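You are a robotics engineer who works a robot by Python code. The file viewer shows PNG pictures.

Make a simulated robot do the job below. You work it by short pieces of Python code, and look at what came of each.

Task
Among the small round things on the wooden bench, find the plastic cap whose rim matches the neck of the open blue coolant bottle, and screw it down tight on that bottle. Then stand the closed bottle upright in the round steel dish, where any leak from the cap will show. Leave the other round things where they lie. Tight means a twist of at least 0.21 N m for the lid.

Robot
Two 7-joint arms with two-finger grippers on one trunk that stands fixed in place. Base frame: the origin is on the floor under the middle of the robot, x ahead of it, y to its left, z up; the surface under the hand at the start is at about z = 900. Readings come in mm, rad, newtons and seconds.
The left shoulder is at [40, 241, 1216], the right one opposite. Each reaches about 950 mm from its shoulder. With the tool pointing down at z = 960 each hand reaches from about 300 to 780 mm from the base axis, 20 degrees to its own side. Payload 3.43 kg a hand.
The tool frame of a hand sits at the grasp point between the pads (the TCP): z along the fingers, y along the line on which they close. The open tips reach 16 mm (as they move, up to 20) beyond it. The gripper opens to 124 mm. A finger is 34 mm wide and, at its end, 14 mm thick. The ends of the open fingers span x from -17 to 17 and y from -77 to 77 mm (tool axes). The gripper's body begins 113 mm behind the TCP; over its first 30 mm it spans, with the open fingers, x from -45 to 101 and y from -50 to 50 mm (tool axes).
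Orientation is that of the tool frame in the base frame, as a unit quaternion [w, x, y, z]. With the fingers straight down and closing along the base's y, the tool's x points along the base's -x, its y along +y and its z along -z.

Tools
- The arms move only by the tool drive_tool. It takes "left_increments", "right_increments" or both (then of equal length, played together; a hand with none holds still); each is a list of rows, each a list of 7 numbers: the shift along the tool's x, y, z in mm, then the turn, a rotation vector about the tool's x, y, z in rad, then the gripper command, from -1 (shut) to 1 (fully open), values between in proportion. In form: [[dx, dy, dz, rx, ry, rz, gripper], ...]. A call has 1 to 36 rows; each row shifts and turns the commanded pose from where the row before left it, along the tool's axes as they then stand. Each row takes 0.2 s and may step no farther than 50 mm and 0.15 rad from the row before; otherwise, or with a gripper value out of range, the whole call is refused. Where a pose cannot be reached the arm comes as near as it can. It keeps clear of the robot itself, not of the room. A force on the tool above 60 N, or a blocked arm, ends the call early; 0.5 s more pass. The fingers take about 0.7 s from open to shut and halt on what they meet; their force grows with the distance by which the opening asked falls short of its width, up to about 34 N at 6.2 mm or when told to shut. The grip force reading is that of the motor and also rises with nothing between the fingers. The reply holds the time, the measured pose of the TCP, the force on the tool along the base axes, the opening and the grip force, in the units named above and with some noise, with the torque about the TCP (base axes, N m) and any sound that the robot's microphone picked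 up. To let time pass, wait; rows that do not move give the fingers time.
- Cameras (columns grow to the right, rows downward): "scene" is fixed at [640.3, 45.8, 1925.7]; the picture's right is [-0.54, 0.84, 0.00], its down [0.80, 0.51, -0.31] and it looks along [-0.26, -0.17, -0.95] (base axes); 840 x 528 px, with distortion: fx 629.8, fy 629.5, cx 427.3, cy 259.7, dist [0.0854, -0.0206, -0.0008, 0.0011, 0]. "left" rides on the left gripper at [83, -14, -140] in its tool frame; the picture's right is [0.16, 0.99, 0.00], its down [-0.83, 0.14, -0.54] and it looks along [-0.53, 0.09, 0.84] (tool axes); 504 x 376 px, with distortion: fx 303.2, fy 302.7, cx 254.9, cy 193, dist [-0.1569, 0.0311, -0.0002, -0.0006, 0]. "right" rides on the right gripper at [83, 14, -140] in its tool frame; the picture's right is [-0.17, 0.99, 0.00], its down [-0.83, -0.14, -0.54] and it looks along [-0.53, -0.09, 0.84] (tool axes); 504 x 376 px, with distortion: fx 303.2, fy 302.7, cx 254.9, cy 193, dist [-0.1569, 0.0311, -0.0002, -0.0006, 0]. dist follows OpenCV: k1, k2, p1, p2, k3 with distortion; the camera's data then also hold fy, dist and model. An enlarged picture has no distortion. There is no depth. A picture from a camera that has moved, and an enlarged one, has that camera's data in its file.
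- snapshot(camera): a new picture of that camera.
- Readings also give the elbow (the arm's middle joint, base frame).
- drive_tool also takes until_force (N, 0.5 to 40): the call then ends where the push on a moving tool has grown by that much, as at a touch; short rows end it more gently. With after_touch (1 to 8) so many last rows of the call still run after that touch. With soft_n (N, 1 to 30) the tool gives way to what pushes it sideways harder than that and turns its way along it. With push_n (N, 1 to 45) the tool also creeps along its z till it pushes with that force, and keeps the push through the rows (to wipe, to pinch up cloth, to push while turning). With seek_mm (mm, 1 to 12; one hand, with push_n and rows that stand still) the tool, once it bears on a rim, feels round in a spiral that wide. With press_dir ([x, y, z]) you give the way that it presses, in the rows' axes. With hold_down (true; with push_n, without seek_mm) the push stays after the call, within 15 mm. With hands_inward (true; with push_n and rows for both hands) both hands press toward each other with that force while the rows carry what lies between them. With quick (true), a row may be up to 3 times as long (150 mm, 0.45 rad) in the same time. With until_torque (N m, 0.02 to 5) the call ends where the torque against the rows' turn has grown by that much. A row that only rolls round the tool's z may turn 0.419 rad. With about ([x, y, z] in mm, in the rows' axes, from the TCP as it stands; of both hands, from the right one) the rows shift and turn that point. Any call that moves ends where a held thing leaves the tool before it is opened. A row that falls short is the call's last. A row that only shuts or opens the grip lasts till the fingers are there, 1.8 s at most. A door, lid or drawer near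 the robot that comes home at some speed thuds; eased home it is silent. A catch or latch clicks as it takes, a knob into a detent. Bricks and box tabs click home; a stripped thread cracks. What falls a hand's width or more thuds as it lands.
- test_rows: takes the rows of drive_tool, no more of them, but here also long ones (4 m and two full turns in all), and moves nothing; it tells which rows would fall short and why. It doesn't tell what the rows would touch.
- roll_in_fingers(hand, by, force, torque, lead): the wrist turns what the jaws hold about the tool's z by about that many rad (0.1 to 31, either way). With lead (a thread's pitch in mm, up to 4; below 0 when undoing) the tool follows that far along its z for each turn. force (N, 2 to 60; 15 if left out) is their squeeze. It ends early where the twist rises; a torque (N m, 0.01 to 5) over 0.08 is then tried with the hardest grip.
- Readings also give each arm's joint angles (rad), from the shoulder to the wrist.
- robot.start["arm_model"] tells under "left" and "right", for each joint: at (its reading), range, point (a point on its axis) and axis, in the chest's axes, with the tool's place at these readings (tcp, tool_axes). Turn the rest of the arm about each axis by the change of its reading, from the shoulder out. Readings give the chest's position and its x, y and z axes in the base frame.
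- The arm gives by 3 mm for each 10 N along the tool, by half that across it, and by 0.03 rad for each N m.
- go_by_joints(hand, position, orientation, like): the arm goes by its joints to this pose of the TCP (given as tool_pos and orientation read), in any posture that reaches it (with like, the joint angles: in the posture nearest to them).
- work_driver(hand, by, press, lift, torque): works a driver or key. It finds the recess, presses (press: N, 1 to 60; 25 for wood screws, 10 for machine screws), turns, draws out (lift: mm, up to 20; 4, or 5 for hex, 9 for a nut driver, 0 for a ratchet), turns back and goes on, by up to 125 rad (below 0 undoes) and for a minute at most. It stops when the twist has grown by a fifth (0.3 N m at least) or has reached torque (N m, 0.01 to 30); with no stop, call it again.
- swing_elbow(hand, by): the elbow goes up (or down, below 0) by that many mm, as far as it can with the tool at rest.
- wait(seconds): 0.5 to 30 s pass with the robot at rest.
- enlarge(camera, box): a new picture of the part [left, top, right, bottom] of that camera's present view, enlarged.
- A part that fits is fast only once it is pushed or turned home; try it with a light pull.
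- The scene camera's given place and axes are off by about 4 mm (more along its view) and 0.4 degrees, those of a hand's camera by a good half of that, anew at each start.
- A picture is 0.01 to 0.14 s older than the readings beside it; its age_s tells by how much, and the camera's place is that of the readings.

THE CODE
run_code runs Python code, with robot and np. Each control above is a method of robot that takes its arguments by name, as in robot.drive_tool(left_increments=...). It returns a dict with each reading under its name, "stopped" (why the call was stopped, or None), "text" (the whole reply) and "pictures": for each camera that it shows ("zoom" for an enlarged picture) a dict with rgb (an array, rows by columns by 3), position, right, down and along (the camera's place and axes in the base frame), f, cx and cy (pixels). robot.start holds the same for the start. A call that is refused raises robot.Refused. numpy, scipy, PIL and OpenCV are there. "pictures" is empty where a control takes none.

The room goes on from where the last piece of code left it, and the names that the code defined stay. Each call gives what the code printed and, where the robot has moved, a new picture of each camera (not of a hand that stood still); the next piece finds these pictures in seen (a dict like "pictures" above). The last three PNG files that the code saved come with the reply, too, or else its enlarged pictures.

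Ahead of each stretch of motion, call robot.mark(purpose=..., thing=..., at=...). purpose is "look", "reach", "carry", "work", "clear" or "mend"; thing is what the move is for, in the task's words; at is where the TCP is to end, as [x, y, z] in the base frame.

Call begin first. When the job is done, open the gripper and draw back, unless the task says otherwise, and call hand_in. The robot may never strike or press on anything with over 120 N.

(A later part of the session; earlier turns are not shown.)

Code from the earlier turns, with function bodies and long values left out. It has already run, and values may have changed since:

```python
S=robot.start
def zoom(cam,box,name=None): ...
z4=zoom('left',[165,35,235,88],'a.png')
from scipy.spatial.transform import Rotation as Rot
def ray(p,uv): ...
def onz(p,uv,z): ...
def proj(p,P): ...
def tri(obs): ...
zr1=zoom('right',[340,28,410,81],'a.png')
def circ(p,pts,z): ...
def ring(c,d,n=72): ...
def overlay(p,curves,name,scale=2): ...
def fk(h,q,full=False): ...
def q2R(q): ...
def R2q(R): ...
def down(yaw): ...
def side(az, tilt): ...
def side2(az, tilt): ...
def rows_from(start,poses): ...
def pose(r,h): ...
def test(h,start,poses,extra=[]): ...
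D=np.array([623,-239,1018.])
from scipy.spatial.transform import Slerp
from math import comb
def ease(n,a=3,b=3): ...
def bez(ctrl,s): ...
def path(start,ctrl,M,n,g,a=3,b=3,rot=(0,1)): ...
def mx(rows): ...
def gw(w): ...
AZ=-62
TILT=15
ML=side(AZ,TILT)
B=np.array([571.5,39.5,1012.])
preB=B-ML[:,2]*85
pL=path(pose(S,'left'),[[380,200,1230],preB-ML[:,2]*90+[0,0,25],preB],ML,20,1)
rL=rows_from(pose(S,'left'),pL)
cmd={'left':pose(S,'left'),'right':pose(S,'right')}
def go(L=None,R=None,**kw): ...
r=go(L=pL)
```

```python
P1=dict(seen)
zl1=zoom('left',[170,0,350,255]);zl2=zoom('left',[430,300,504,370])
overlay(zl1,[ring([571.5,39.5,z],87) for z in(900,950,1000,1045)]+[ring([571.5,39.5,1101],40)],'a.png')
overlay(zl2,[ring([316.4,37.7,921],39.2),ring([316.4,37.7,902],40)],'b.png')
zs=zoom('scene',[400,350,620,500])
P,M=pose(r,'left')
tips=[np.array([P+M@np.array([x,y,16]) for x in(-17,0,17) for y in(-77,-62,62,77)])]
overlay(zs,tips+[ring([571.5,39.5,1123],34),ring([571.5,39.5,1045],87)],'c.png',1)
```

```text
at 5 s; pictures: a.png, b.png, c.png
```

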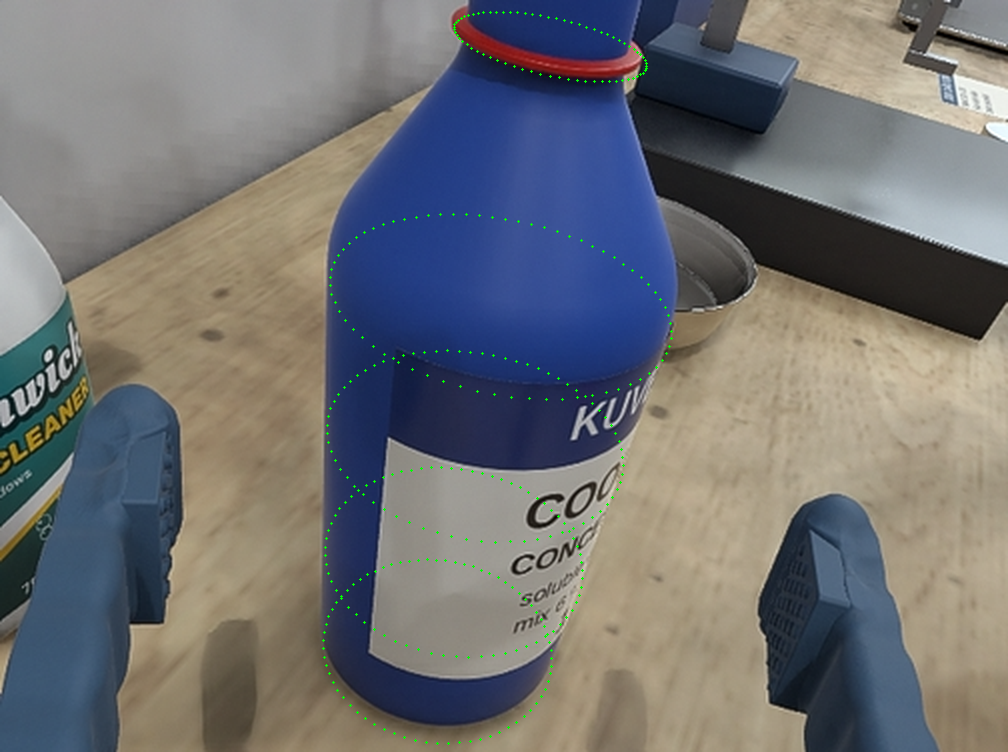

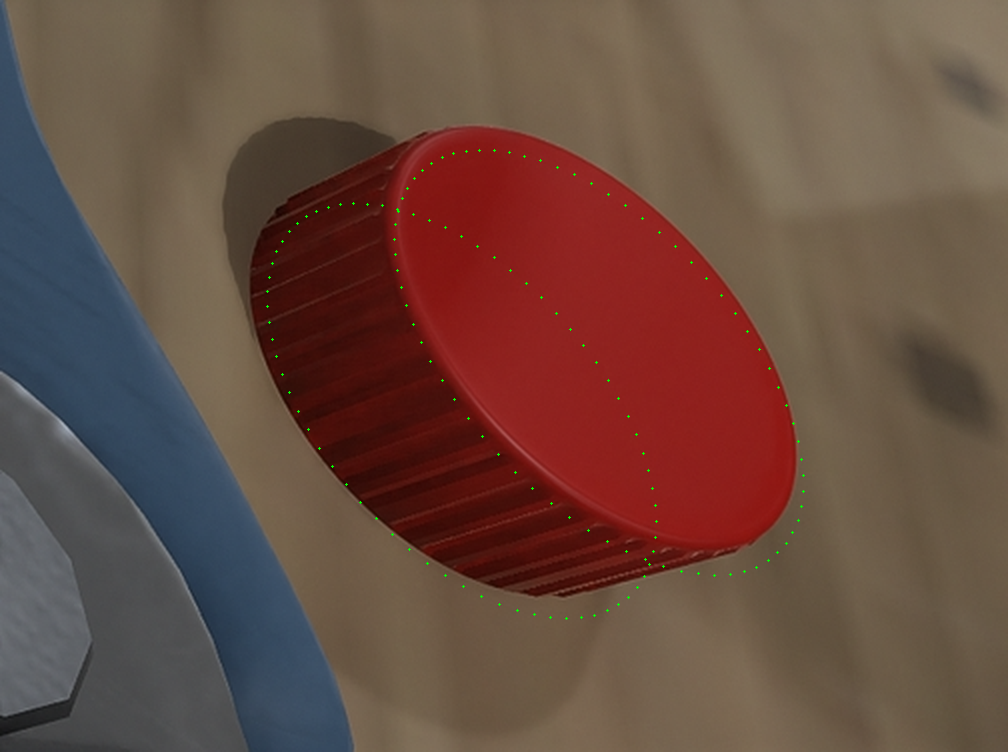

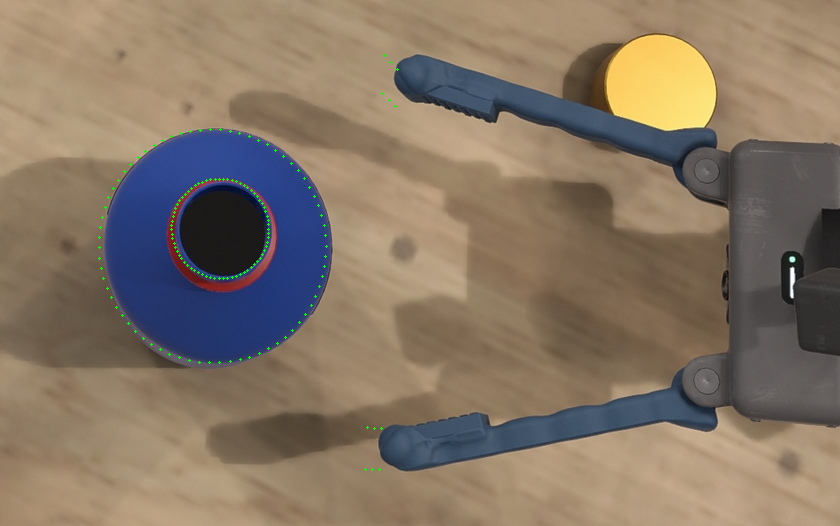

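```python
p=path(cmd['left'],[B],ML,6,1,a=1,b=3)+[(B,ML,gw(100)),(B,ML,gw(90)),(B,ML,-1),(B,ML,-1)]
r=go(L=p)
```

```text
left err [-0.3  0.5 -1.1] [ 0.    -0.006  0.002]
None
time_s: 7.9
left_tool_pos: [571.2, 40.0, 1010.9]
left_orientation: [0.312, 0.679, -0.409, 0.524]
left_contact_force: [2.4, 1.4, 2.0]
left_mean force: [1.94, 0.92, 0.94]
left_moment: [0.02, 0.05, -0.01]
left_width: 86.7
left_finger_force: 33.5
left_joint angles: [0.929, 0.892, -1.162, 1.958, -1.737, 0.367, -0.436]
left_elbow: [251.1, 507.8, 1073.9]
right_tool_pos: [289.9, -178.6, 1356.1]
right_orientation: [0.0, 0.031, 1.0, 0.001]
right_contact_force: [-0.2, -0.1, 0.1]
right_mean force: [0.17, -0.01, 0.13]
right_moment: [0.01, -0.01, 0.04]
right_width: 124.0
right_finger_force: 0.0
right_joint angles: [2.519, 0.744, -1.508, 1.876, -1.663, 2.559, -2.756]
right_elbow: [205.4, -465.3, 1455.8]
left joints allow a turn about the tool's z of: [2.618, -4.363]
chest position: [0.3, 0.0, 1214.5]
chest axes: [[1.0, 0.0, 0.0], [0.0, 1.0, -0.0001], [0.0, 0.0001, 1.0]]
at 8 s; pictures: scene, left
```

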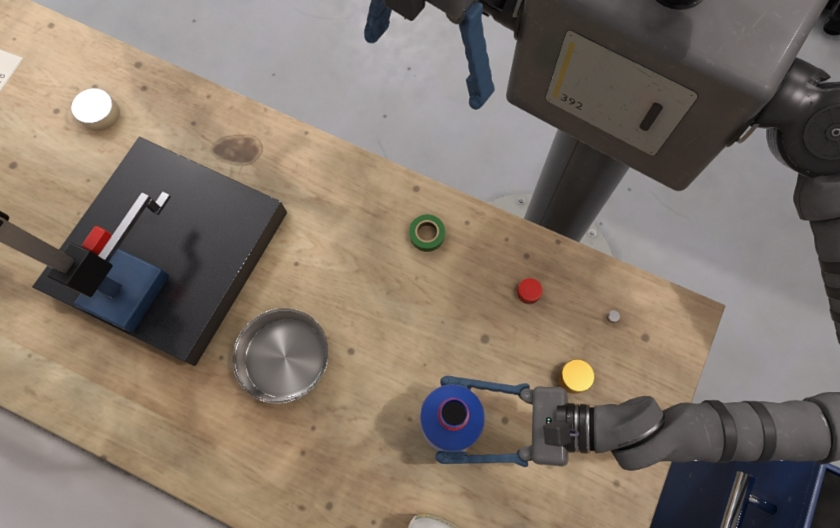

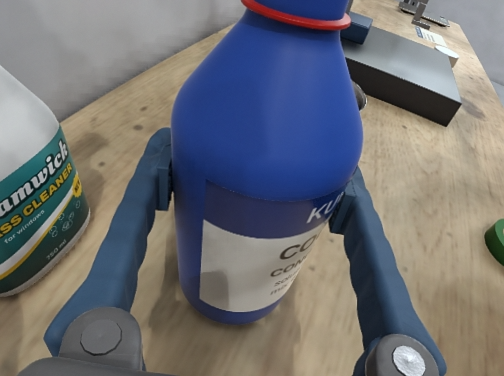

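```python
z1b=zoom('scene',[400,360,510,470],'a.png')
print('cap',tri([(z4,(258,193)),(zl2,(590/2,337/2))]))
C=np.array([317.,37.,923.])
MR=down(0)
n=14
pR=path(cmd['right'],[[316,20,1230],C+[0,0,150],C+[0,0,55]],MR,n,list(np.linspace(1,gw(68),n)))
rr=rows_from(cmd['right'],pR);print(mx(rr));t=robot.test_rows(right_increments=rr)['text'];print(t)
if t.startswith('every'):
    robot.mark(purpose='reach',thing='red plastic cap',at=C.tolist())
    r=go(R=pR)
```

```text
cap (array([316.444,  37.028, 920.9  ]), [0.68, 0.68])
(14, np.float64(41.6), np.float64(0.006))
every row is in reach
right err [ 0.5 -0.2  0.9] [-0.002  0.002 -0.006]
None
time_s: 11.2
left_tool_pos: [571.2, 39.9, 1010.9]
left_orientation: [0.313, 0.678, -0.409, 0.524]
left_contact_force: [2.3, 1.7, 3.2]
left_moment: [-0.07, 0.01, 0.05]
left_width: 86.7
left_finger_force: 33.6
left_joint angles: [0.927, 0.892, -1.162, 1.958, -1.735, 0.363, -0.438]
left_elbow: [247.5, 505.5, 1074.7]
right_tool_pos: [317.5, 36.8, 978.9]
right_orientation: [-0.001, 0.003, 1.0, -0.001]
right_contact_force: [-0.3, -0.3, 0.0]
right_moment: [-0.03, -0.04, 0.02]
right_width: 67.7
right_finger_force: 0.0
right_joint angles: [1.737, 0.194, -1.686, 2.131, -1.991, 1.702, -1.735]
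right_elbow: [402.9, -281.6, 1273.3]
right joints allow a turn about the tool's z of: [5.236, -1.222]
chest position: [0.2, 0.0, 1214.5]
chest axes: [[1.0, 0.0, 0.0], [0.0, 1.0, -0.0001], [0.0, 0.0001, 1.0]]
at 11 s; pictures: scene, right, a.png
```

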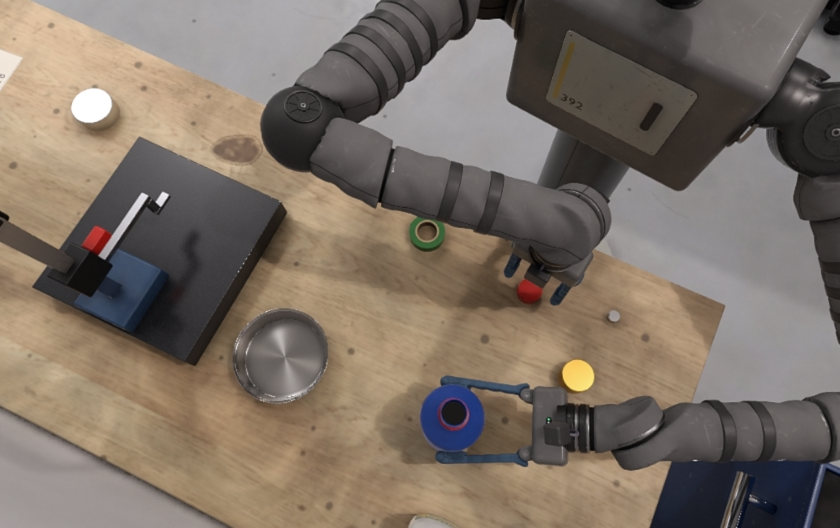

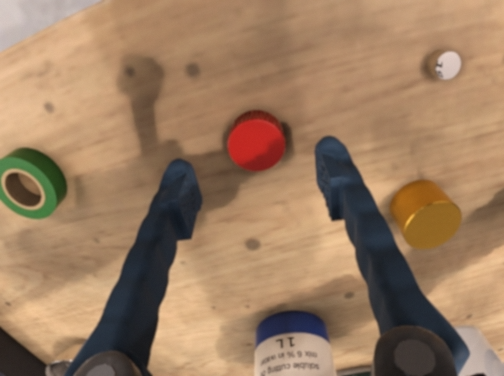

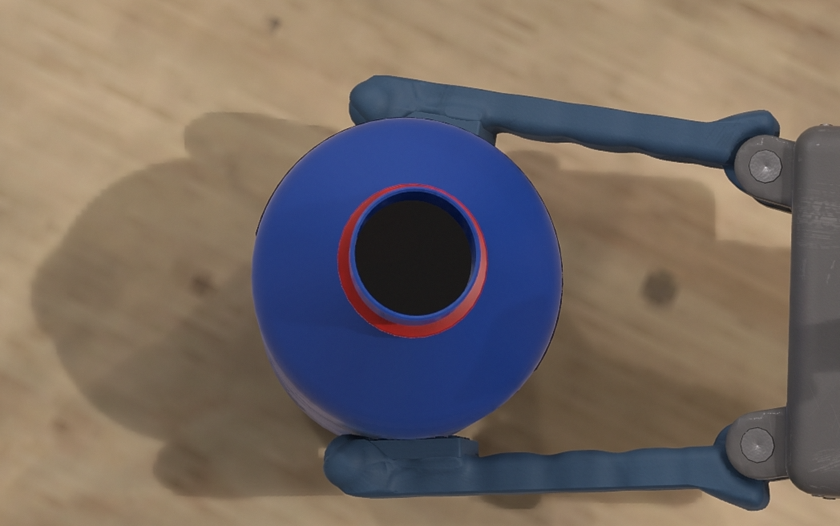

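```python
P2=dict(seen);r2=r
zr3=zoom('right',[205,100,305,180])
overlay(zr3,[ring([316.5,37,921],39.2),ring([316.5,37,902],40)],'a.png')
zr4=zoom('right',[150,100,370,260])
P,M=pose(r,'right')
overlay(zr4,[np.array([P+M@np.array([x,y,z]) for x,z in[(0,20),(0,16),(0,0),(0,-20),(15,-20),(-15,-20)] for y in(-33.85,33.85)])],'b.png')
```

```text
at 11 s; pictures: a.png, b.png
```

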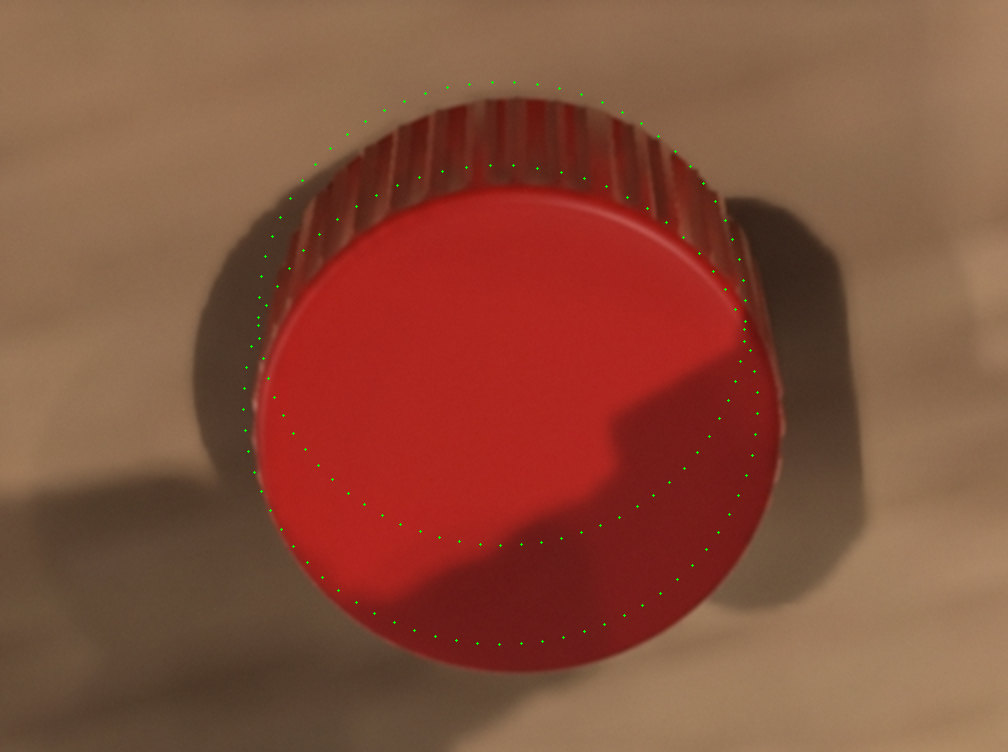

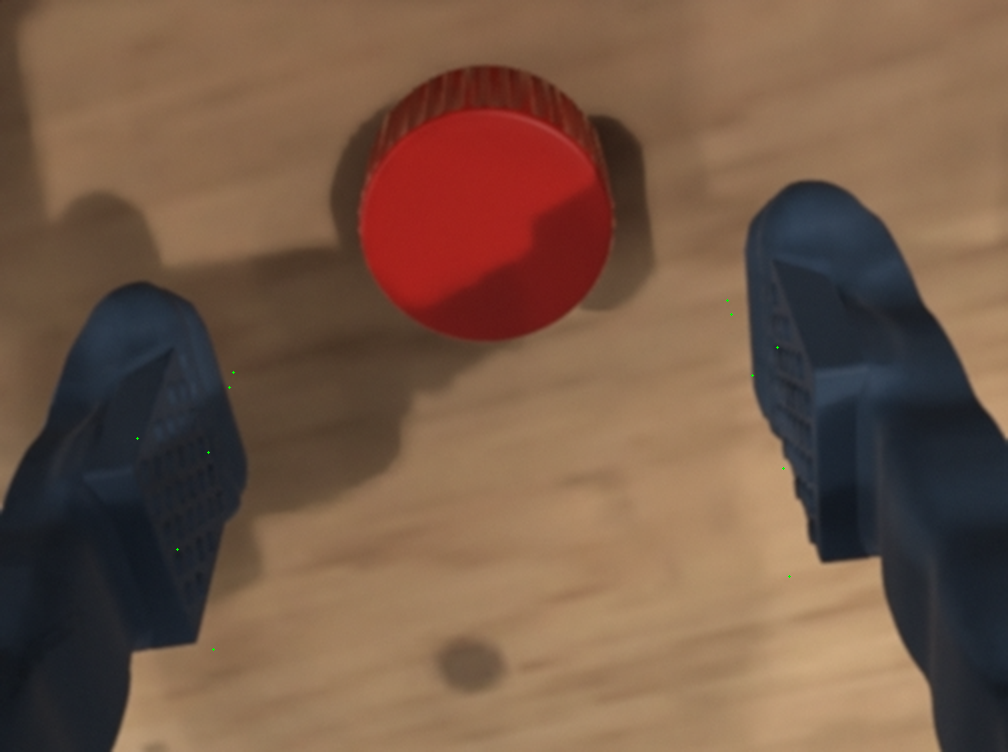

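```python
C=np.array([317.3,37.4,923.])
p=path(cmd['right'],[C],MR,5,[gw(w) for w in(66,62,58,55,52)],a=1,b=3)+[(C,MR,gw(45)),(C,MR,-1),(C,MR,-1)]
r=go(R=p);rg=r
zr5=zoom('right',[180,140,330,260],'a.png')
```

```text
right err [-0.3  0.8 -0.7] [-0.004  0.     0.   ]
None
time_s: 13.8
left_tool_pos: [571.1, 39.9, 1010.9]
left_orientation: [0.314, 0.678, -0.409, 0.524]
left_contact_force: [2.9, 1.2, 3.5]
left_mean force: [2.11, 1.31, 3.11]
left_moment: [-0.04, 0.0, 0.04]
left_width: 86.7
left_finger_force: 33.4
left_joint angles: [0.927, 0.892, -1.162, 1.958, -1.733, 0.363, -0.438]
left_elbow: [247.5, 505.5, 1074.7]
right_tool_pos: [317.0, 38.2, 922.3]
right_orientation: [0.0, 0.0, 1.0, -0.002]
right_contact_force: [0.7, 0.8, -0.4]
right_mean force: [-0.24, -0.05, 0.14]
right_moment: [-0.02, 0.01, 0.0]
right_width: 39.3
right_finger_force: 33.4
right_joint angles: [1.655, 0.178, -1.785, 2.122, -2.089, 1.625, -1.689]
right_elbow: [403.7, -273.3, 1238.2]
right joints allow a turn about the tool's z of: [5.236, -1.396]
chest position: [0.2, 0.0, 1214.5]
chest axes: [[1.0, 0.0, 0.0], [0.0, 1.0, -0.0001], [0.0, 0.0001, 1.0]]
at 14 s; pictures: scene, right, a.png
```

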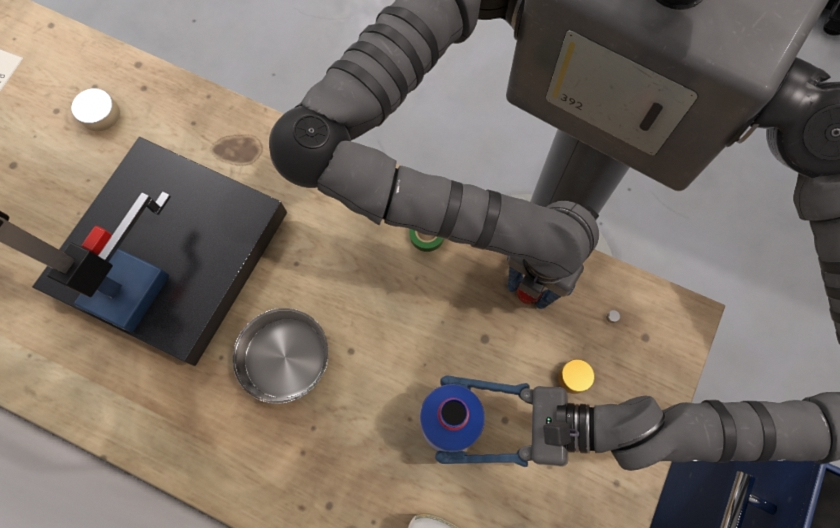

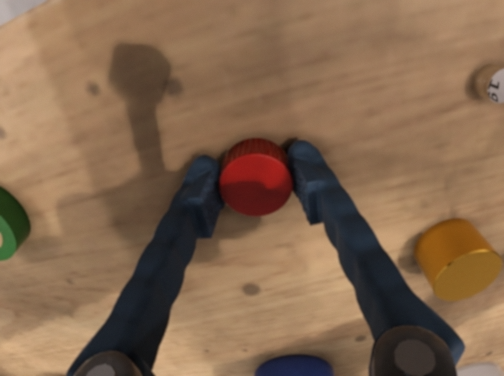

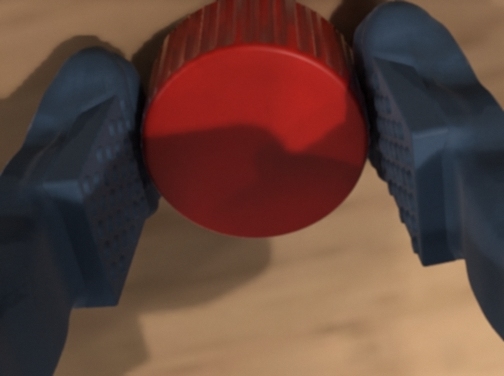

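```python
N=np.array([569.5,38.5,1123.])
p=path(cmd['right'],[[317,37,1100],[400,37,1215],[N[0],N[1],1188]],MR,14,-1)
rr=rows_from(cmd['right'],p);print(mx(rr));print(np.array([q[0] for q in p]).round())
t=robot.test_rows(right_increments=rr+[[0,0,60,0,0,0,-1]])['text'];print(t)
if t.startswith('every'):
    robot.mark(purpose='carry',thing='red plastic cap',at=[N[0],N[1],1132.])
    r=go(R=p);r3=r
    zr6=zoom('right',[190,110,330,220])
    P,M=pose(r,'right')
    overlay(zr6,[ring(N,34),ring(N+[0,0,-21],40),ring(P+[0,0,-1.3],39.6),ring(P+[0,0,-21],40)],'a.png')
```

```text
(14, np.float64(39.1), np.float64(0.0))
[[ 317.   37.  933.]
 [ 318.   37.  952.]
 [ 321.   37.  982.]
 [ 327.   37. 1020.]
 [ 338.   37. 1058.]
 [ 353.   37. 1093.]
 [ 375.   37. 1126.]
 [ 402.   37. 1153.]
 [ 435.   37. 1174.]
 [ 472.   38. 1187.]
 [ 511.   38. 1192.]
 [ 540.   38. 1191.]
 [ 560.   38. 1189.]
 [ 570.   38. 1188.]]
every row is in reach
right err [0.1 0.2 0.4] [-0.004  0.002  0.   ]
None
time_s: 17.1
left_tool_pos: [571.1, 39.8, 1010.9]
left_orientation: [0.313, 0.679, -0.408, 0.524]
left_contact_force: [3.0, 1.1, 2.9]
left_moment: [-0.08, -0.02, -0.01]
left_width: 86.7
left_finger_force: 33.0
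left_joint angles: [0.927, 0.892, -1.162, 1.958, -1.735, 0.363, -0.436]
left_elbow: [247.5, 505.5, 1074.7]
right_tool_pos: [569.6, 38.7, 1188.4]
right_orientation: [-0.001, 0.0, 1.0, -0.002]
right_contact_force: [-0.4, 0.3, 0.7]
right_moment: [0.0, -0.02, 0.0]
right_width: 39.3
right_finger_force: 34.2
right_joint angles: [2.07, 0.028, -1.777, 1.042, -1.742, 2.058, -2.847]
right_elbow: [364.6, -219.2, 1384.9]
right joints allow a turn about the tool's z of: [6.283, -0.175]
chest position: [0.2, 0.0, 1214.5]
chest axes: [[1.0, 0.0, 0.0], [0.0, 1.0, 0.0], [0.0, 0.0, 1.0]]
at 17 s; pictures: scene, right, a.png
```

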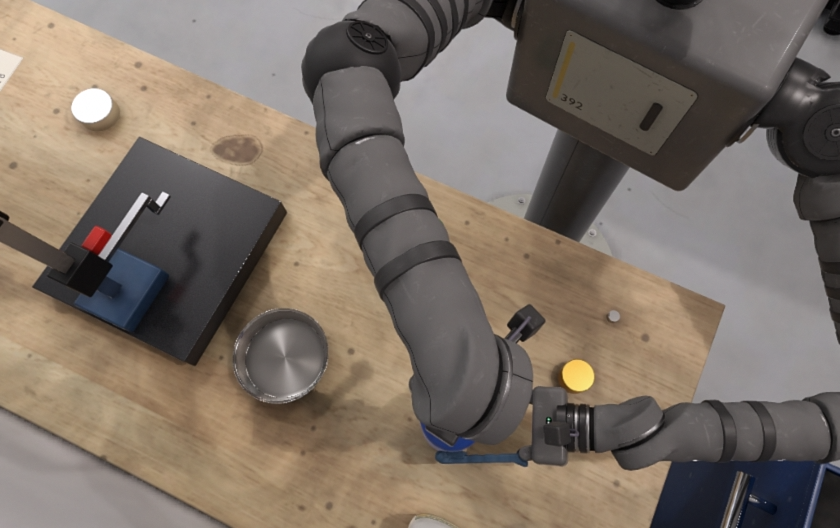

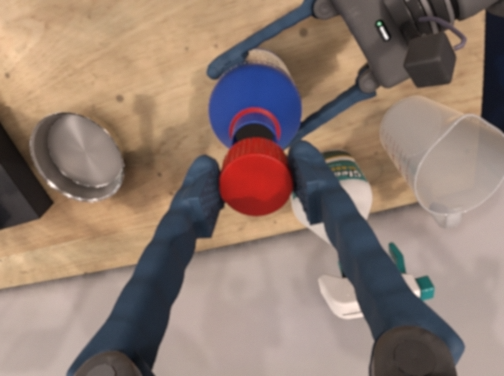

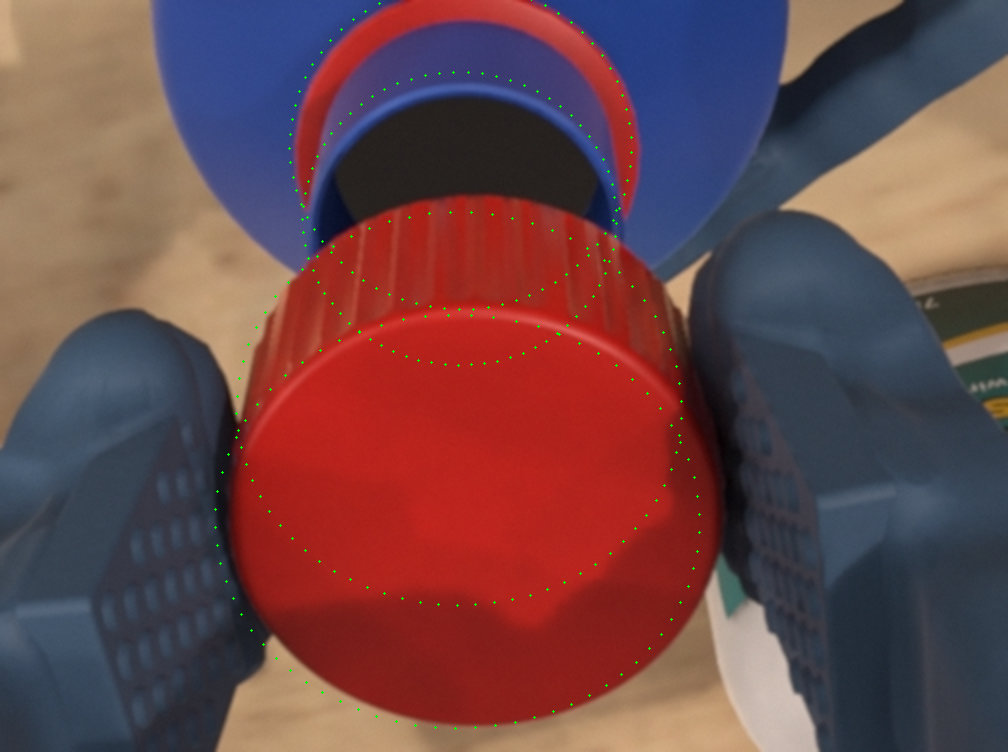

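```python
from scipy.ndimage import map_coordinates,gaussian_filter
def edgepts(p,c,d,angs,feat,span=2.5,sign=-1):
    F=gaussian_filter(feat(p['rgb'].astype(float)),0.8);out=[]
    for a in np.radians(angs):
        rs=np.linspace(d/2-span,d/2+span,81)
        uv=proj(p,np.array(c)+np.outer(rs,[np.cos(a),np.sin(a),0]))
        if uv.min()<1 or uv[:,0].max()>F.shape[1]-2 or uv[:,1].max()>F.shape[0]-2: continue
        v=map_coordinates(F,[uv[:,1],uv[:,0]],order=3);g=np.gradient(v)*sign
        out.append(uv[np.argmax(g)])
    return out
red=lambda I:(I[...,0]-I[...,1])/(I.sum(2)+30)
h=lambda pts:[(u/2,v/2) for u,v in pts]
capA=h([(256,440),(512,186),(779,425),(522,672),(330,605),(700,608)])
capB=h([(232,510),(470,306),(721,500),(478,724),(300,660),(650,660)])
for z in(917,919,921,923,925):
    print(z,'far',circ(zr1,[(170,200),(250,115),(304,172),(220,260)],z),'mid',circ(zr3,capA,z),'held',circ(zr6,capB,z+1188.4-922.3)-[569.6,38.7,0,0,0])
neck=h([(311,228),(330,157),(390,101),(465,84),(545,103),(600,155),(624,225)])
rng=h([(296,160),(320,70),(385,10),(555,8),(615,70),(640,160)])
for z in (1119,1121,1123,1125): print('neck',circ(zr6,neck,z),'ring',circ(zr6,rng,z-21))
print('capbottom',circ(zr6,h([(262,335),(310,258),(390,207),(470,194),(560,210),(640,262),(680,330)]),1167.5))
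print(r3['right_tool_pos'],zr6['position'],zr6['along'],zr5['position'],zr5['along'],zr3['position'],zr3['along'])
zd=zoom('right',[15,100,145,210],'a.png')
zl3=zoom('left',[220,0,380,100],'b.png')
```

```text
917 far [319.795  41.851 917.     39.603   0.011] mid [320.58   37.591 917.     41.154   0.15 ] held [   2.075    1.221 1183.1     41.001    0.061]
919 far [319.401  41.163 919.     39.466   0.011] mid [319.714  37.741 919.     40.746   0.148] held [   0.869    1.418 1185.1     40.438    0.06 ]
921 far [319.007  40.474 921.     39.33    0.011] mid [318.848  37.89  921.     40.339   0.147] held [  -0.336    1.615 1187.1     39.876    0.059]
923 far [318.613  39.785 923.     39.193   0.011] mid [317.981  38.04  923.     39.931   0.145] held [  -1.542    1.812 1189.1     39.313    0.059]
925 far [318.219  39.096 925.     39.056   0.011] mid [317.115  38.19  925.     39.524   0.144] held [  -2.747    2.01  1191.1     38.751    0.058]
neck [ 572.585   38.775 1119.      34.688    0.083] ring [ 571.893   39.024 1098.      41.004    0.151]
neck [ 571.739   38.923 1121.      34.357    0.082] ring [ 571.13    39.156 1100.      40.649    0.15 ]
neck [ 570.893   39.071 1123.      34.027    0.082] ring [ 570.367   39.288 1102.      40.294    0.148]
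neck [ 570.047   39.219 1125.      33.696    0.081] ring [ 569.604   39.421 1104.      39.938    0.147]
capbottom [ 567.618   40.249 1167.5     38.962    0.049]
[569.6, 38.7, 1188.4] [ 483.8   54.3 1328.9] [ 0.531 -0.091 -0.843] [ 234.2   52.2 1063.7] [ 0.532 -0.092 -0.842] [ 233.1   52.7 1119. ] [ 0.528 -0.096 -0.843]
at 17 s; pictures: a.png, b.png
```

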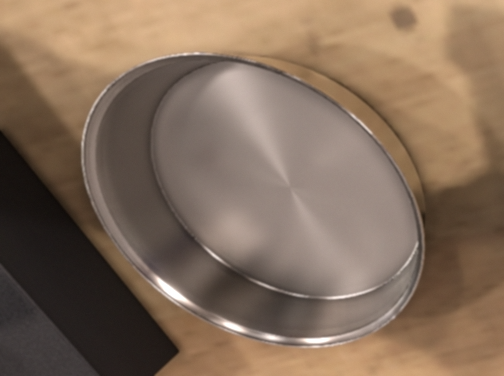

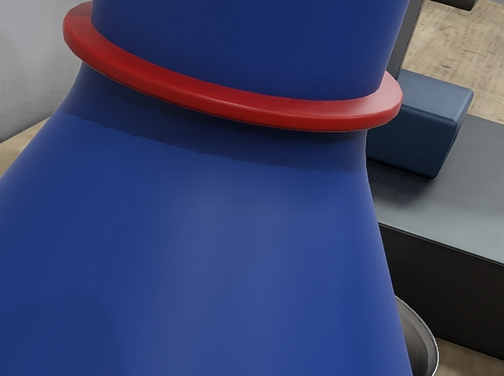

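```python
T=np.array([571.3,37.4])
p=[([570.6,37.9,1178],MR,-1)]+[([*T,z],MR,-1) for z in(1166,1154,1149,1145,1141,1138,1135,1133,1131,1129,1127,1125,1123)]
robot.mark(purpose='carry',thing='red plastic cap',at=[*T.tolist(),1130.])
r=go(R=p,until_force=4);r4=r
zr7=zoom('right',[190,110,330,220],'a.png')
zl4=zoom('left',[220,0,380,100],'b.png')
```

```text
right err [-0.8  0.8 22.3] [-0.004  0.     0.   ]
stopped in row 7 (right hand): the force on the tool changed by as much as was asked; the commanded pose now lies on the row's line, as far along as the tool got
time_s: 19.7
left_tool_pos: [571.2, 39.8, 1010.8]
left_orientation: [0.313, 0.68, -0.408, 0.523]
left_contact_force: [1.9, 0.6, 0.7]
left_moment: [-0.06, 0.01, 0.01]
left_width: 86.7
left_finger_force: 33.4
left_joint angles: [0.927, 0.89, -1.161, 1.958, -1.731, 0.365, -0.44]
left_elbow: [247.5, 505.5, 1074.7]
right_tool_pos: [570.5, 38.2, 1145.3]
right_orientation: [0.0, 0.0, 1.0, -0.002]
right_contact_force: [1.3, -0.2, -0.6]
right_moment: [-0.01, 0.04, -0.03]
right_width: 39.3
right_finger_force: 34.3
right_joint angles: [2.004, 0.056, -1.772, 1.121, -1.758, 1.97, -2.759]
right_elbow: [374.8, -229.7, 1366.3]
right joints allow a turn about the tool's z of: [6.109, -0.175]
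chest position: [0.3, -0.1, 1214.5]
chest axes: [[1.0, 0.0, -0.0001], [0.0, 1.0, 0.0], [0.0001, 0.0, 1.0]]
stopped in row 7 (right hand): the force on the tool changed by as much as was asked; the commanded pose now lies on the row's line, as far along as the tool got
at 20 s; pictures: scene, right, a.png, b.png
```

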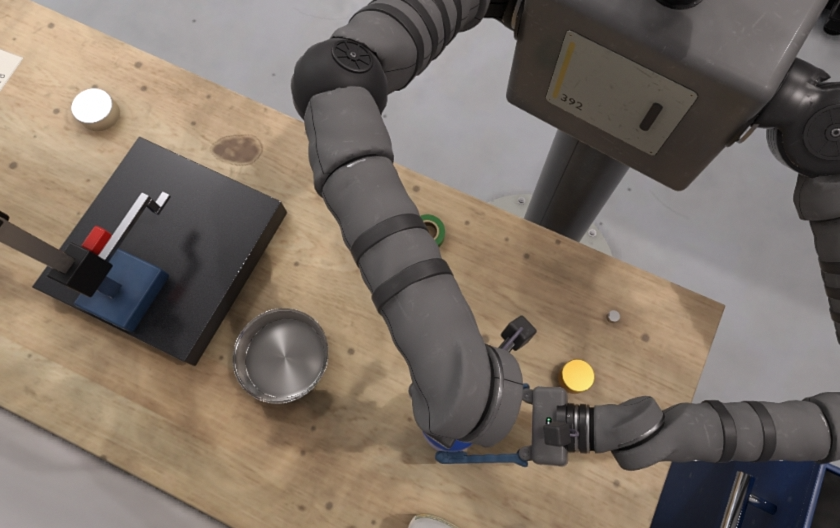

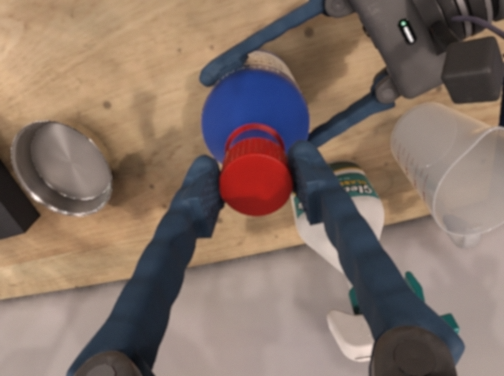

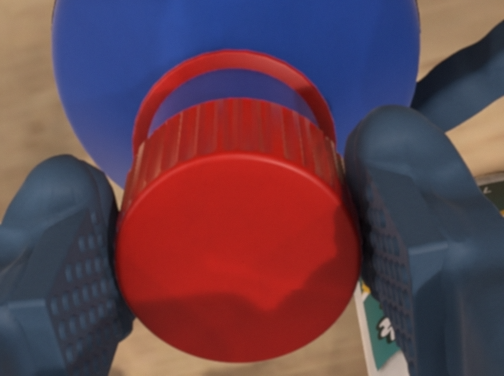

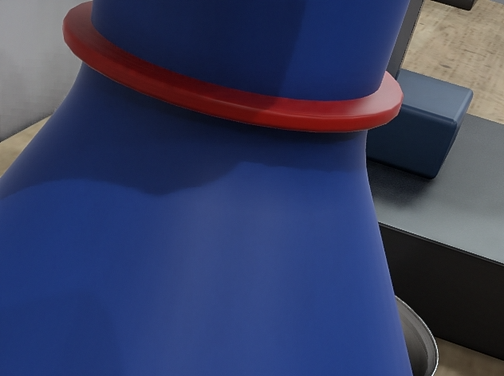

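```python
zr8=zoom('right',[210,115,300,220])
P,M=pose(r,'right')
rb=lambda I:(I[...,0]-I[...,2])/(I.sum(2)+30)
e1=edgepts(zr8,[570.4,39.3,1102],40.3,np.arange(115,250,5),rb,2)
e2=edgepts(zr8,[570.4,39.3,1103],34,np.arange(135,230,5),rb,2,sign=1)
e3=edgepts(zr8,[569.5,39.8,1124.5],40,np.arange(150,215,4),rb,1.5)
e4=edgepts(zr8,[569.5,39.8,1145],39.6,np.arange(-80,80,8),lambda I:I[...,0]/(I.sum(2)+30),2)
for z in (1101,1102,1103,1104): print(circ(zr8,e1,z),circ(zr8,e2,z))
for z in (1123,1124,1125,1126): print(circ(zr8,e3,z))
for z in (1143,1144,1145,1146): print(circ(zr8,e4,z), circ(zr7,capB,z))
overlay(zr8,[ring([570.4,39.3,1102],40.3),ring([570.9,39.1,1123],34),np.array([onz(zr8,u,1100) for u in e1+e2+e3+e4])],'a.png',3)
```

```text
[ 572.166   39.664 1101.      40.494    0.036] [ 573.096   39.409 1101.      35.002    0.019]
[ 571.706   39.743 1102.      40.275    0.036] [ 572.631   39.49  1102.      34.812    0.019]
[ 571.246   39.823 1103.      40.056    0.036] [ 572.166   39.57  1103.      34.623    0.019]
[ 570.787   39.902 1104.      39.837    0.036] [ 571.701   39.651 1104.      34.434    0.019]
[ 562.703   38.069 1123.      25.485    1.098]
[ 562.239   38.169 1124.      25.329    1.091]
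[ 561.775   38.268 1125.      25.173    1.084]
[ 561.311   38.368 1126.      25.016    1.077]
[ 570.393   39.951 1143.      42.373    1.275] [ 573.75    40.258 1143.      40.292    0.058]
[ 569.81    40.051 1144.      42.076    1.266] [ 573.144   40.356 1144.      40.01     0.058]
[ 569.228   40.152 1145.      41.78     1.257] [ 572.538   40.454 1145.      39.729    0.058]
[ 568.645   40.252 1146.      41.484    1.248] [ 571.932   40.553 1146.      39.447    0.057]
at 20 s; pictures: a.png
```

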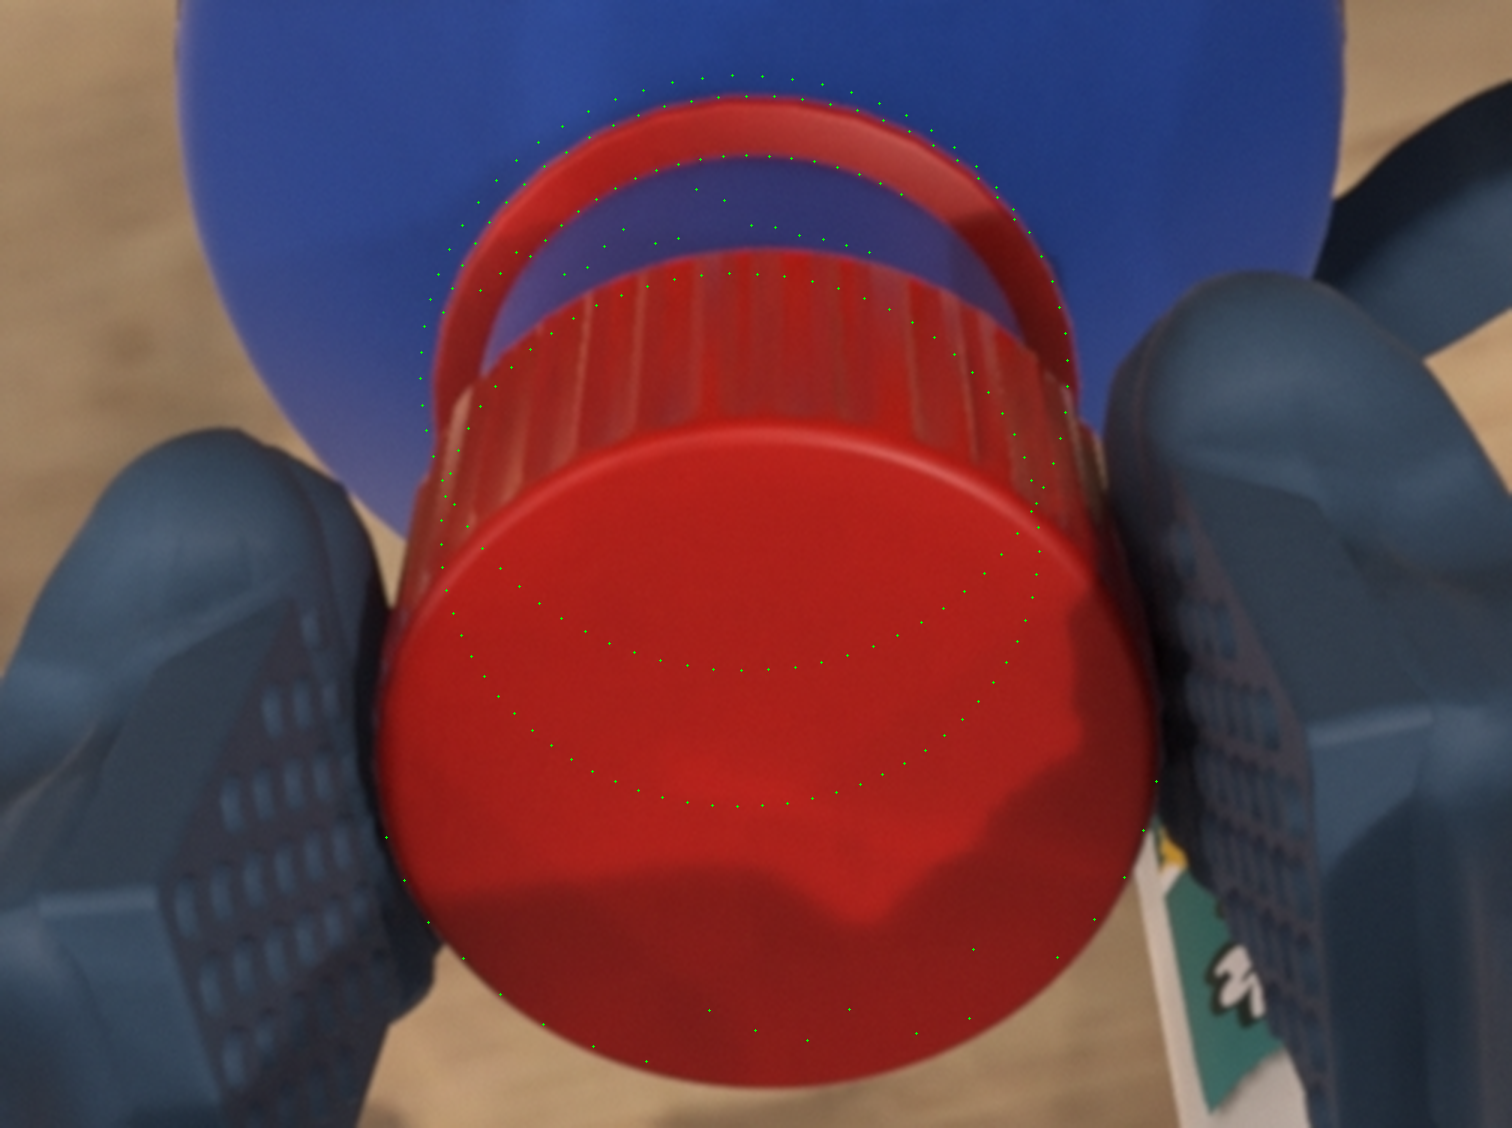

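```python
t3=lambda pts:[((u+.5)/3-.5,(v+.5)/3-.5) for u,v in pts]
for z in (1144,1145,1146): print(circ(zr8,t3([(381,760),(760,421),(1157,740),(770,1088),(430,925),(1095,920),(545,1026),(970,1030)]),z))
for z in (1122,1123,1124,1125): print(circ(zr8,t3([(470,388),(540,322),(640,270),(760,248),(880,264),(970,305),(1035,352)]),z))
cmd['right']=(np.array([*T,1145.3]),MR)
T=np.array([572.8,37.3])
p=[([*T,1145.6],MR,-1),([*T,1145.2],MR,-1)]+[([*T,z],MR,-1) for z in(1144,1142,1140,1137,1134,1132,1130,1128,1126,1124)]
r=go(R=p,until_force=5);r5=r
zr9=zoom('right',[210,115,300,220],'a.png')
zl4=zoom('left',[220,0,380,100],'b.png')
```

```text
[ 572.971   40.158 1144.      40.049    0.191]
[ 572.367   40.257 1145.      39.767    0.19 ]
[ 571.762   40.357 1146.      39.485    0.188]
[ 573.858   40.219 1122.      41.506    0.045]
[ 573.329   40.305 1123.      41.253    0.045]
[ 572.8     40.391 1124.      41.       0.045]
[ 572.271   40.477 1125.      40.747    0.045]
right err [-0.1  0.9 22.3] [-0.004  0.     0.   ]
stopped in row 6 (right hand): the force on the tool changed by as much as was asked; the commanded pose now lies on the row's line, as far along as the tool got
time_s: 21.3
left_tool_pos: [571.3, 40.0, 1010.8]
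left_orientation: [0.314, 0.679, -0.407, 0.524]
left_contact_force: [1.1, 1.5, -0.1]
left_moment: [-0.05, 0.08, -0.02]
left_width: 86.7
left_finger_force: 33.4
left_joint angles: [0.925, 0.892, -1.161, 1.957, -1.726, 0.365, -0.443]
left_elbow: [247.5, 505.5, 1074.7]
right_tool_pos: [572.7, 38.2, 1146.3]
right_orientation: [0.0, 0.0, 1.0, -0.002]
right_contact_force: [0.0, -0.1, 0.1]
right_moment: [0.01, -0.04, 0.0]
right_width: 39.3
right_finger_force: 34.3
right_joint angles: [2.004, 0.052, -1.775, 1.112, -1.756, 1.972, -2.765]
right_elbow: [377.2, -228.3, 1365.8]
right joints allow a turn about the tool's z of: [6.109, -0.175]
chest position: [0.3, -0.1, 1214.5]
chest axes: [[1.0, 0.0, -0.0001], [0.0, 1.0, 0.0], [0.0001, 0.0, 1.0]]
stopped in row 6 (right hand): the force on the tool changed by as much as was asked; the commanded pose now lies on the row's line, as far along as the tool got
at 21 s; pictures: scene, a.png, b.png
```

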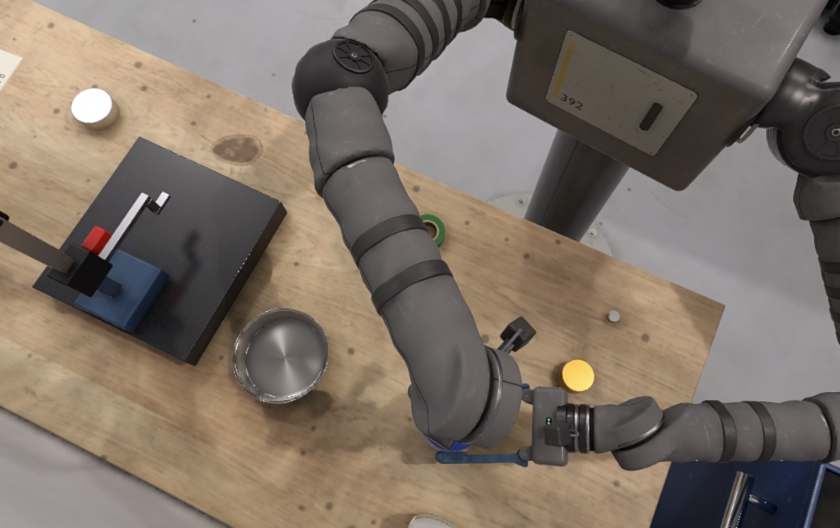

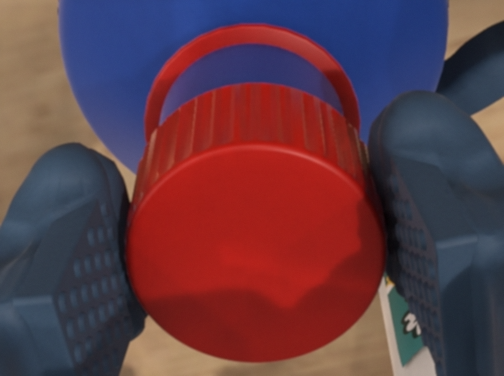

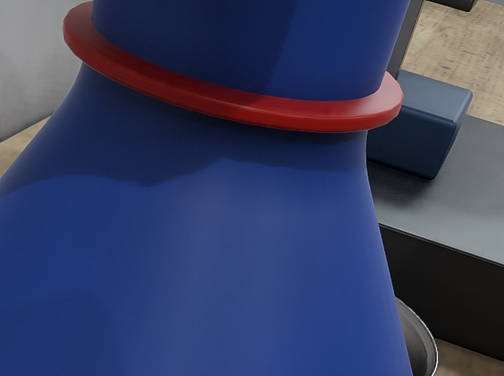

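```python
for z_,r_ in((zr3,r2),(zr5,rg),(zr6,r3),(zr7,r4),(zr8,r4),(zr9,r5)):
    P,M=pose(r_,'right');print(M.T@(z_['position']-P),M.T@z_['along'],z_['f'],z_['cx'],z_['cy'])
zr10=zoom('right',[210,115,300,220]);P,M=pose(r5,'right');print(M.T@(zr10['position']-P),M.T@zr10['along'])
def nominal(z_,r_):
    P,M=pose(r_,'right');q=dict(z_);q['position']=P+M@np.array([83,14,-140.]);return q
for z_,r_ in((zr6,r3),(zr8,r4),(zr9,r5)):
    q=nominal(z_,r_);P,M=pose(r_,'right')
    c=np.array([572,38,1103.])
    for it in range(3):
        e1=edgepts(q,c,40,np.arange(120,245,5),rb,2 if it==0 else 1.2);f1=circ(q,e1,1103);c=f1[:3]
    e2=edgepts(q,c+[0,0,2],34,np.arange(140,225,5),rb,1.5,sign=1)
    print(P,'ring',f1,'inner',circ(q,e2,1105))
q=nominal(zr8,r4);P,M=pose(r4,'right')
for dz in (-2,-1,0,1): print('top',circ(q,t3([(381,760),(760,421),(1157,740),(770,1088),(430,925),(1095,920),(545,1026),(970,1030)]),P[2]+dz)-[*P,0,0])
for dz in (-22,-21,-20,-19,-18): print('bot',circ(q,t3([(470,388),(540,322),(640,270),(760,248),(880,264),(970,305),(1035,352)]),P[2]+dz)-[*P,0,0])
q=nominal(zr6,r3)
for z in (1121,1123,1125,1127): print('neck',circ(q,neck,z))
```

```text
[  84.773   15.112 -139.962] [-0.531 -0.091  0.843] 1391.4 251.2 436.0
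[  82.8     13.434 -141.455] [-0.532 -0.089  0.842] 934.0 251.4 165.9
[  86.081   15.038 -140.389] [-0.532 -0.088  0.842] 1015.9 233.9 284.7
[  83.4     15.537 -140.763] [-0.533 -0.087  0.842] 1015.9 233.9 284.7
[  83.4     15.537 -140.763] [-0.533 -0.087  0.842] 1072.8 251.6 280.3
[  83.9     14.839 -140.26 ] [-0.532 -0.09   0.842] 1072.8 251.6 280.3
[  83.9     14.839 -140.26 ] [-0.532 -0.09   0.842]
[ 569.6   38.7 1188.4] ring [ 572.866   38.104 1103.      40.192    0.027] inner [ 572.789   37.968 1105.      34.063    0.02 ]
[ 570.5   38.2 1145.3] ring [ 571.297   38.354 1103.      39.888    0.033] inner [ 571.258   38.25  1105.      34.06     0.016]
[ 572.7   38.2 1146.3] ring [ 572.336   38.173 1103.      40.183    0.031] inner [ 572.207   38.094 1105.      34.131    0.024]
top [ 2.837  0.423 -2.    40.033  0.191]
top [ 2.232  0.523 -1.    39.75   0.19 ]
top [ 1.627  0.623  0.    39.468  0.188]
top [ 1.023  0.722  1.    39.186  0.187]
bot [  2.67    0.656 -22.     40.985   0.045]
bot [  2.141   0.742 -21.     40.732   0.045]
bot [  1.612   0.828 -20.     40.479   0.044]
bot [  1.083   0.913 -19.     40.226   0.044]
bot [  0.554   0.999 -18.     39.973   0.044]
neck [ 574.653   37.912 1121.      34.292    0.082]
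neck [ 573.807   38.06  1123.      33.962    0.082]
neck [ 572.961   38.208 1125.      33.631    0.081]
neck [ 572.115   38.356 1127.      33.301    0.08 ]
at 21 s; pictures: 099_zoom.png
```

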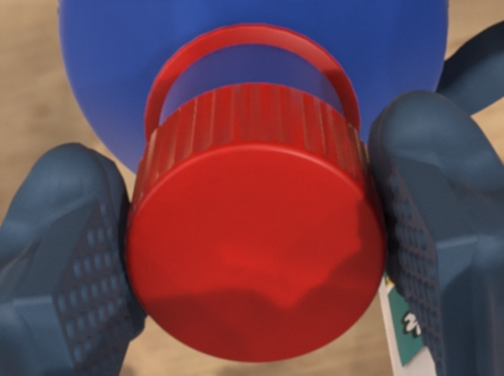

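```python
cmd['right']=(np.array([*T,1146.3]),MR)
T=np.array([570.6,36.6])
robot.mark(purpose='work',thing='red plastic cap',at=[*T.tolist(),1130.])
r=go(R=[([*T,1146.3],MR,-1)])
r=robot.drive_tool(right_increments=[[0,0,0,0,0,0,-1]]*6,push_n=8,seek_mm=3);r6=r
print(r['text'])
zr11=zoom('right',[210,115,300,220],'a.png')
zl5=zoom('left',[220,0,380,100],'b.png')
```

```text
right err [-0.3  0.8 -0.5] [-0.004  0.     0.   ]
None
time_s: 22.1
left_tool_pos: [571.3, 40.0, 1010.8]
left_orientation: [0.315, 0.679, -0.407, 0.524]
left_contact_force: [-0.1, 0.6, 0.8]
left_moment: [0.03, 0.06, 0.02]
left_width: 86.7
left_finger_force: 33.6
left_joint angles: [0.925, 0.89, -1.161, 1.957, -1.726, 0.365, -0.443]
left_elbow: [247.5, 505.5, 1074.7]
right_tool_pos: [570.3, 37.4, 1145.8]
right_orientation: [0.0, 0.0, 1.0, -0.002]
right_contact_force: [0.0, 0.6, -0.1]
right_moment: [-0.02, -0.03, 0.03]
right_width: 39.3
right_finger_force: 33.8
right_joint angles: [2.004, 0.059, -1.772, 1.127, -1.756, 1.969, -2.754]
right_elbow: [378.6, -234.0, 1363.2]
right joints allow a turn about the tool's z of: [6.109, -0.175]
chest position: [0.3, 0.0, 1214.5]
chest axes: [[1.0, 0.0, -0.0001], [0.0, 1.0, -0.0001], [0.0001, 0.0001, 1.0]]
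time_s: 40.3
left_tool_pos: [570.2, 39.1, 1012.8]
left_orientation: [0.314, 0.677, -0.41, 0.525]
left_contact_force: [-3.0, 0.0, 0.1]
left_mean force: [0.0, 0.13, 0.01]
left_moment: [0.0, -0.08, -0.02]
left_width: 86.4
left_finger_force: 33.0
left_joint angles: [0.925, 0.892, -1.161, 1.96, -1.731, 0.363, -0.443]
left_elbow: [246.9, 508.9, 1073.6]
right_tool_pos: [569.0, 35.5, 1131.5]
right_orientation: [0.003, 0.008, 1.0, 0.001]
right_contact_force: [3.3, 1.4, 7.8]
right_mean force: [0.13, -0.33, 7.54]
right_moment: [0.11, -0.11, 0.01]
right_width: 39.3
right_finger_force: 33.6
right_joint angles: [1.988, 0.077, -1.78, 1.169, -1.744, 1.918, -2.693]
right_elbow: [380.1, -239.0, 1358.6]
right joints allow a turn about the tool's z of: [6.109, -0.175]
the right tool went since the first touch: [-1.7, -1.0, 0.2]
chest position: [-0.0, -0.1, 1214.5]
chest axes: [[1.0, 0.0, 0.0002], [0.0, 1.0, 0.0], [-0.0002, 0.0, 1.0]]
at 40 s; pictures: scene, right, a.png, b.png
```

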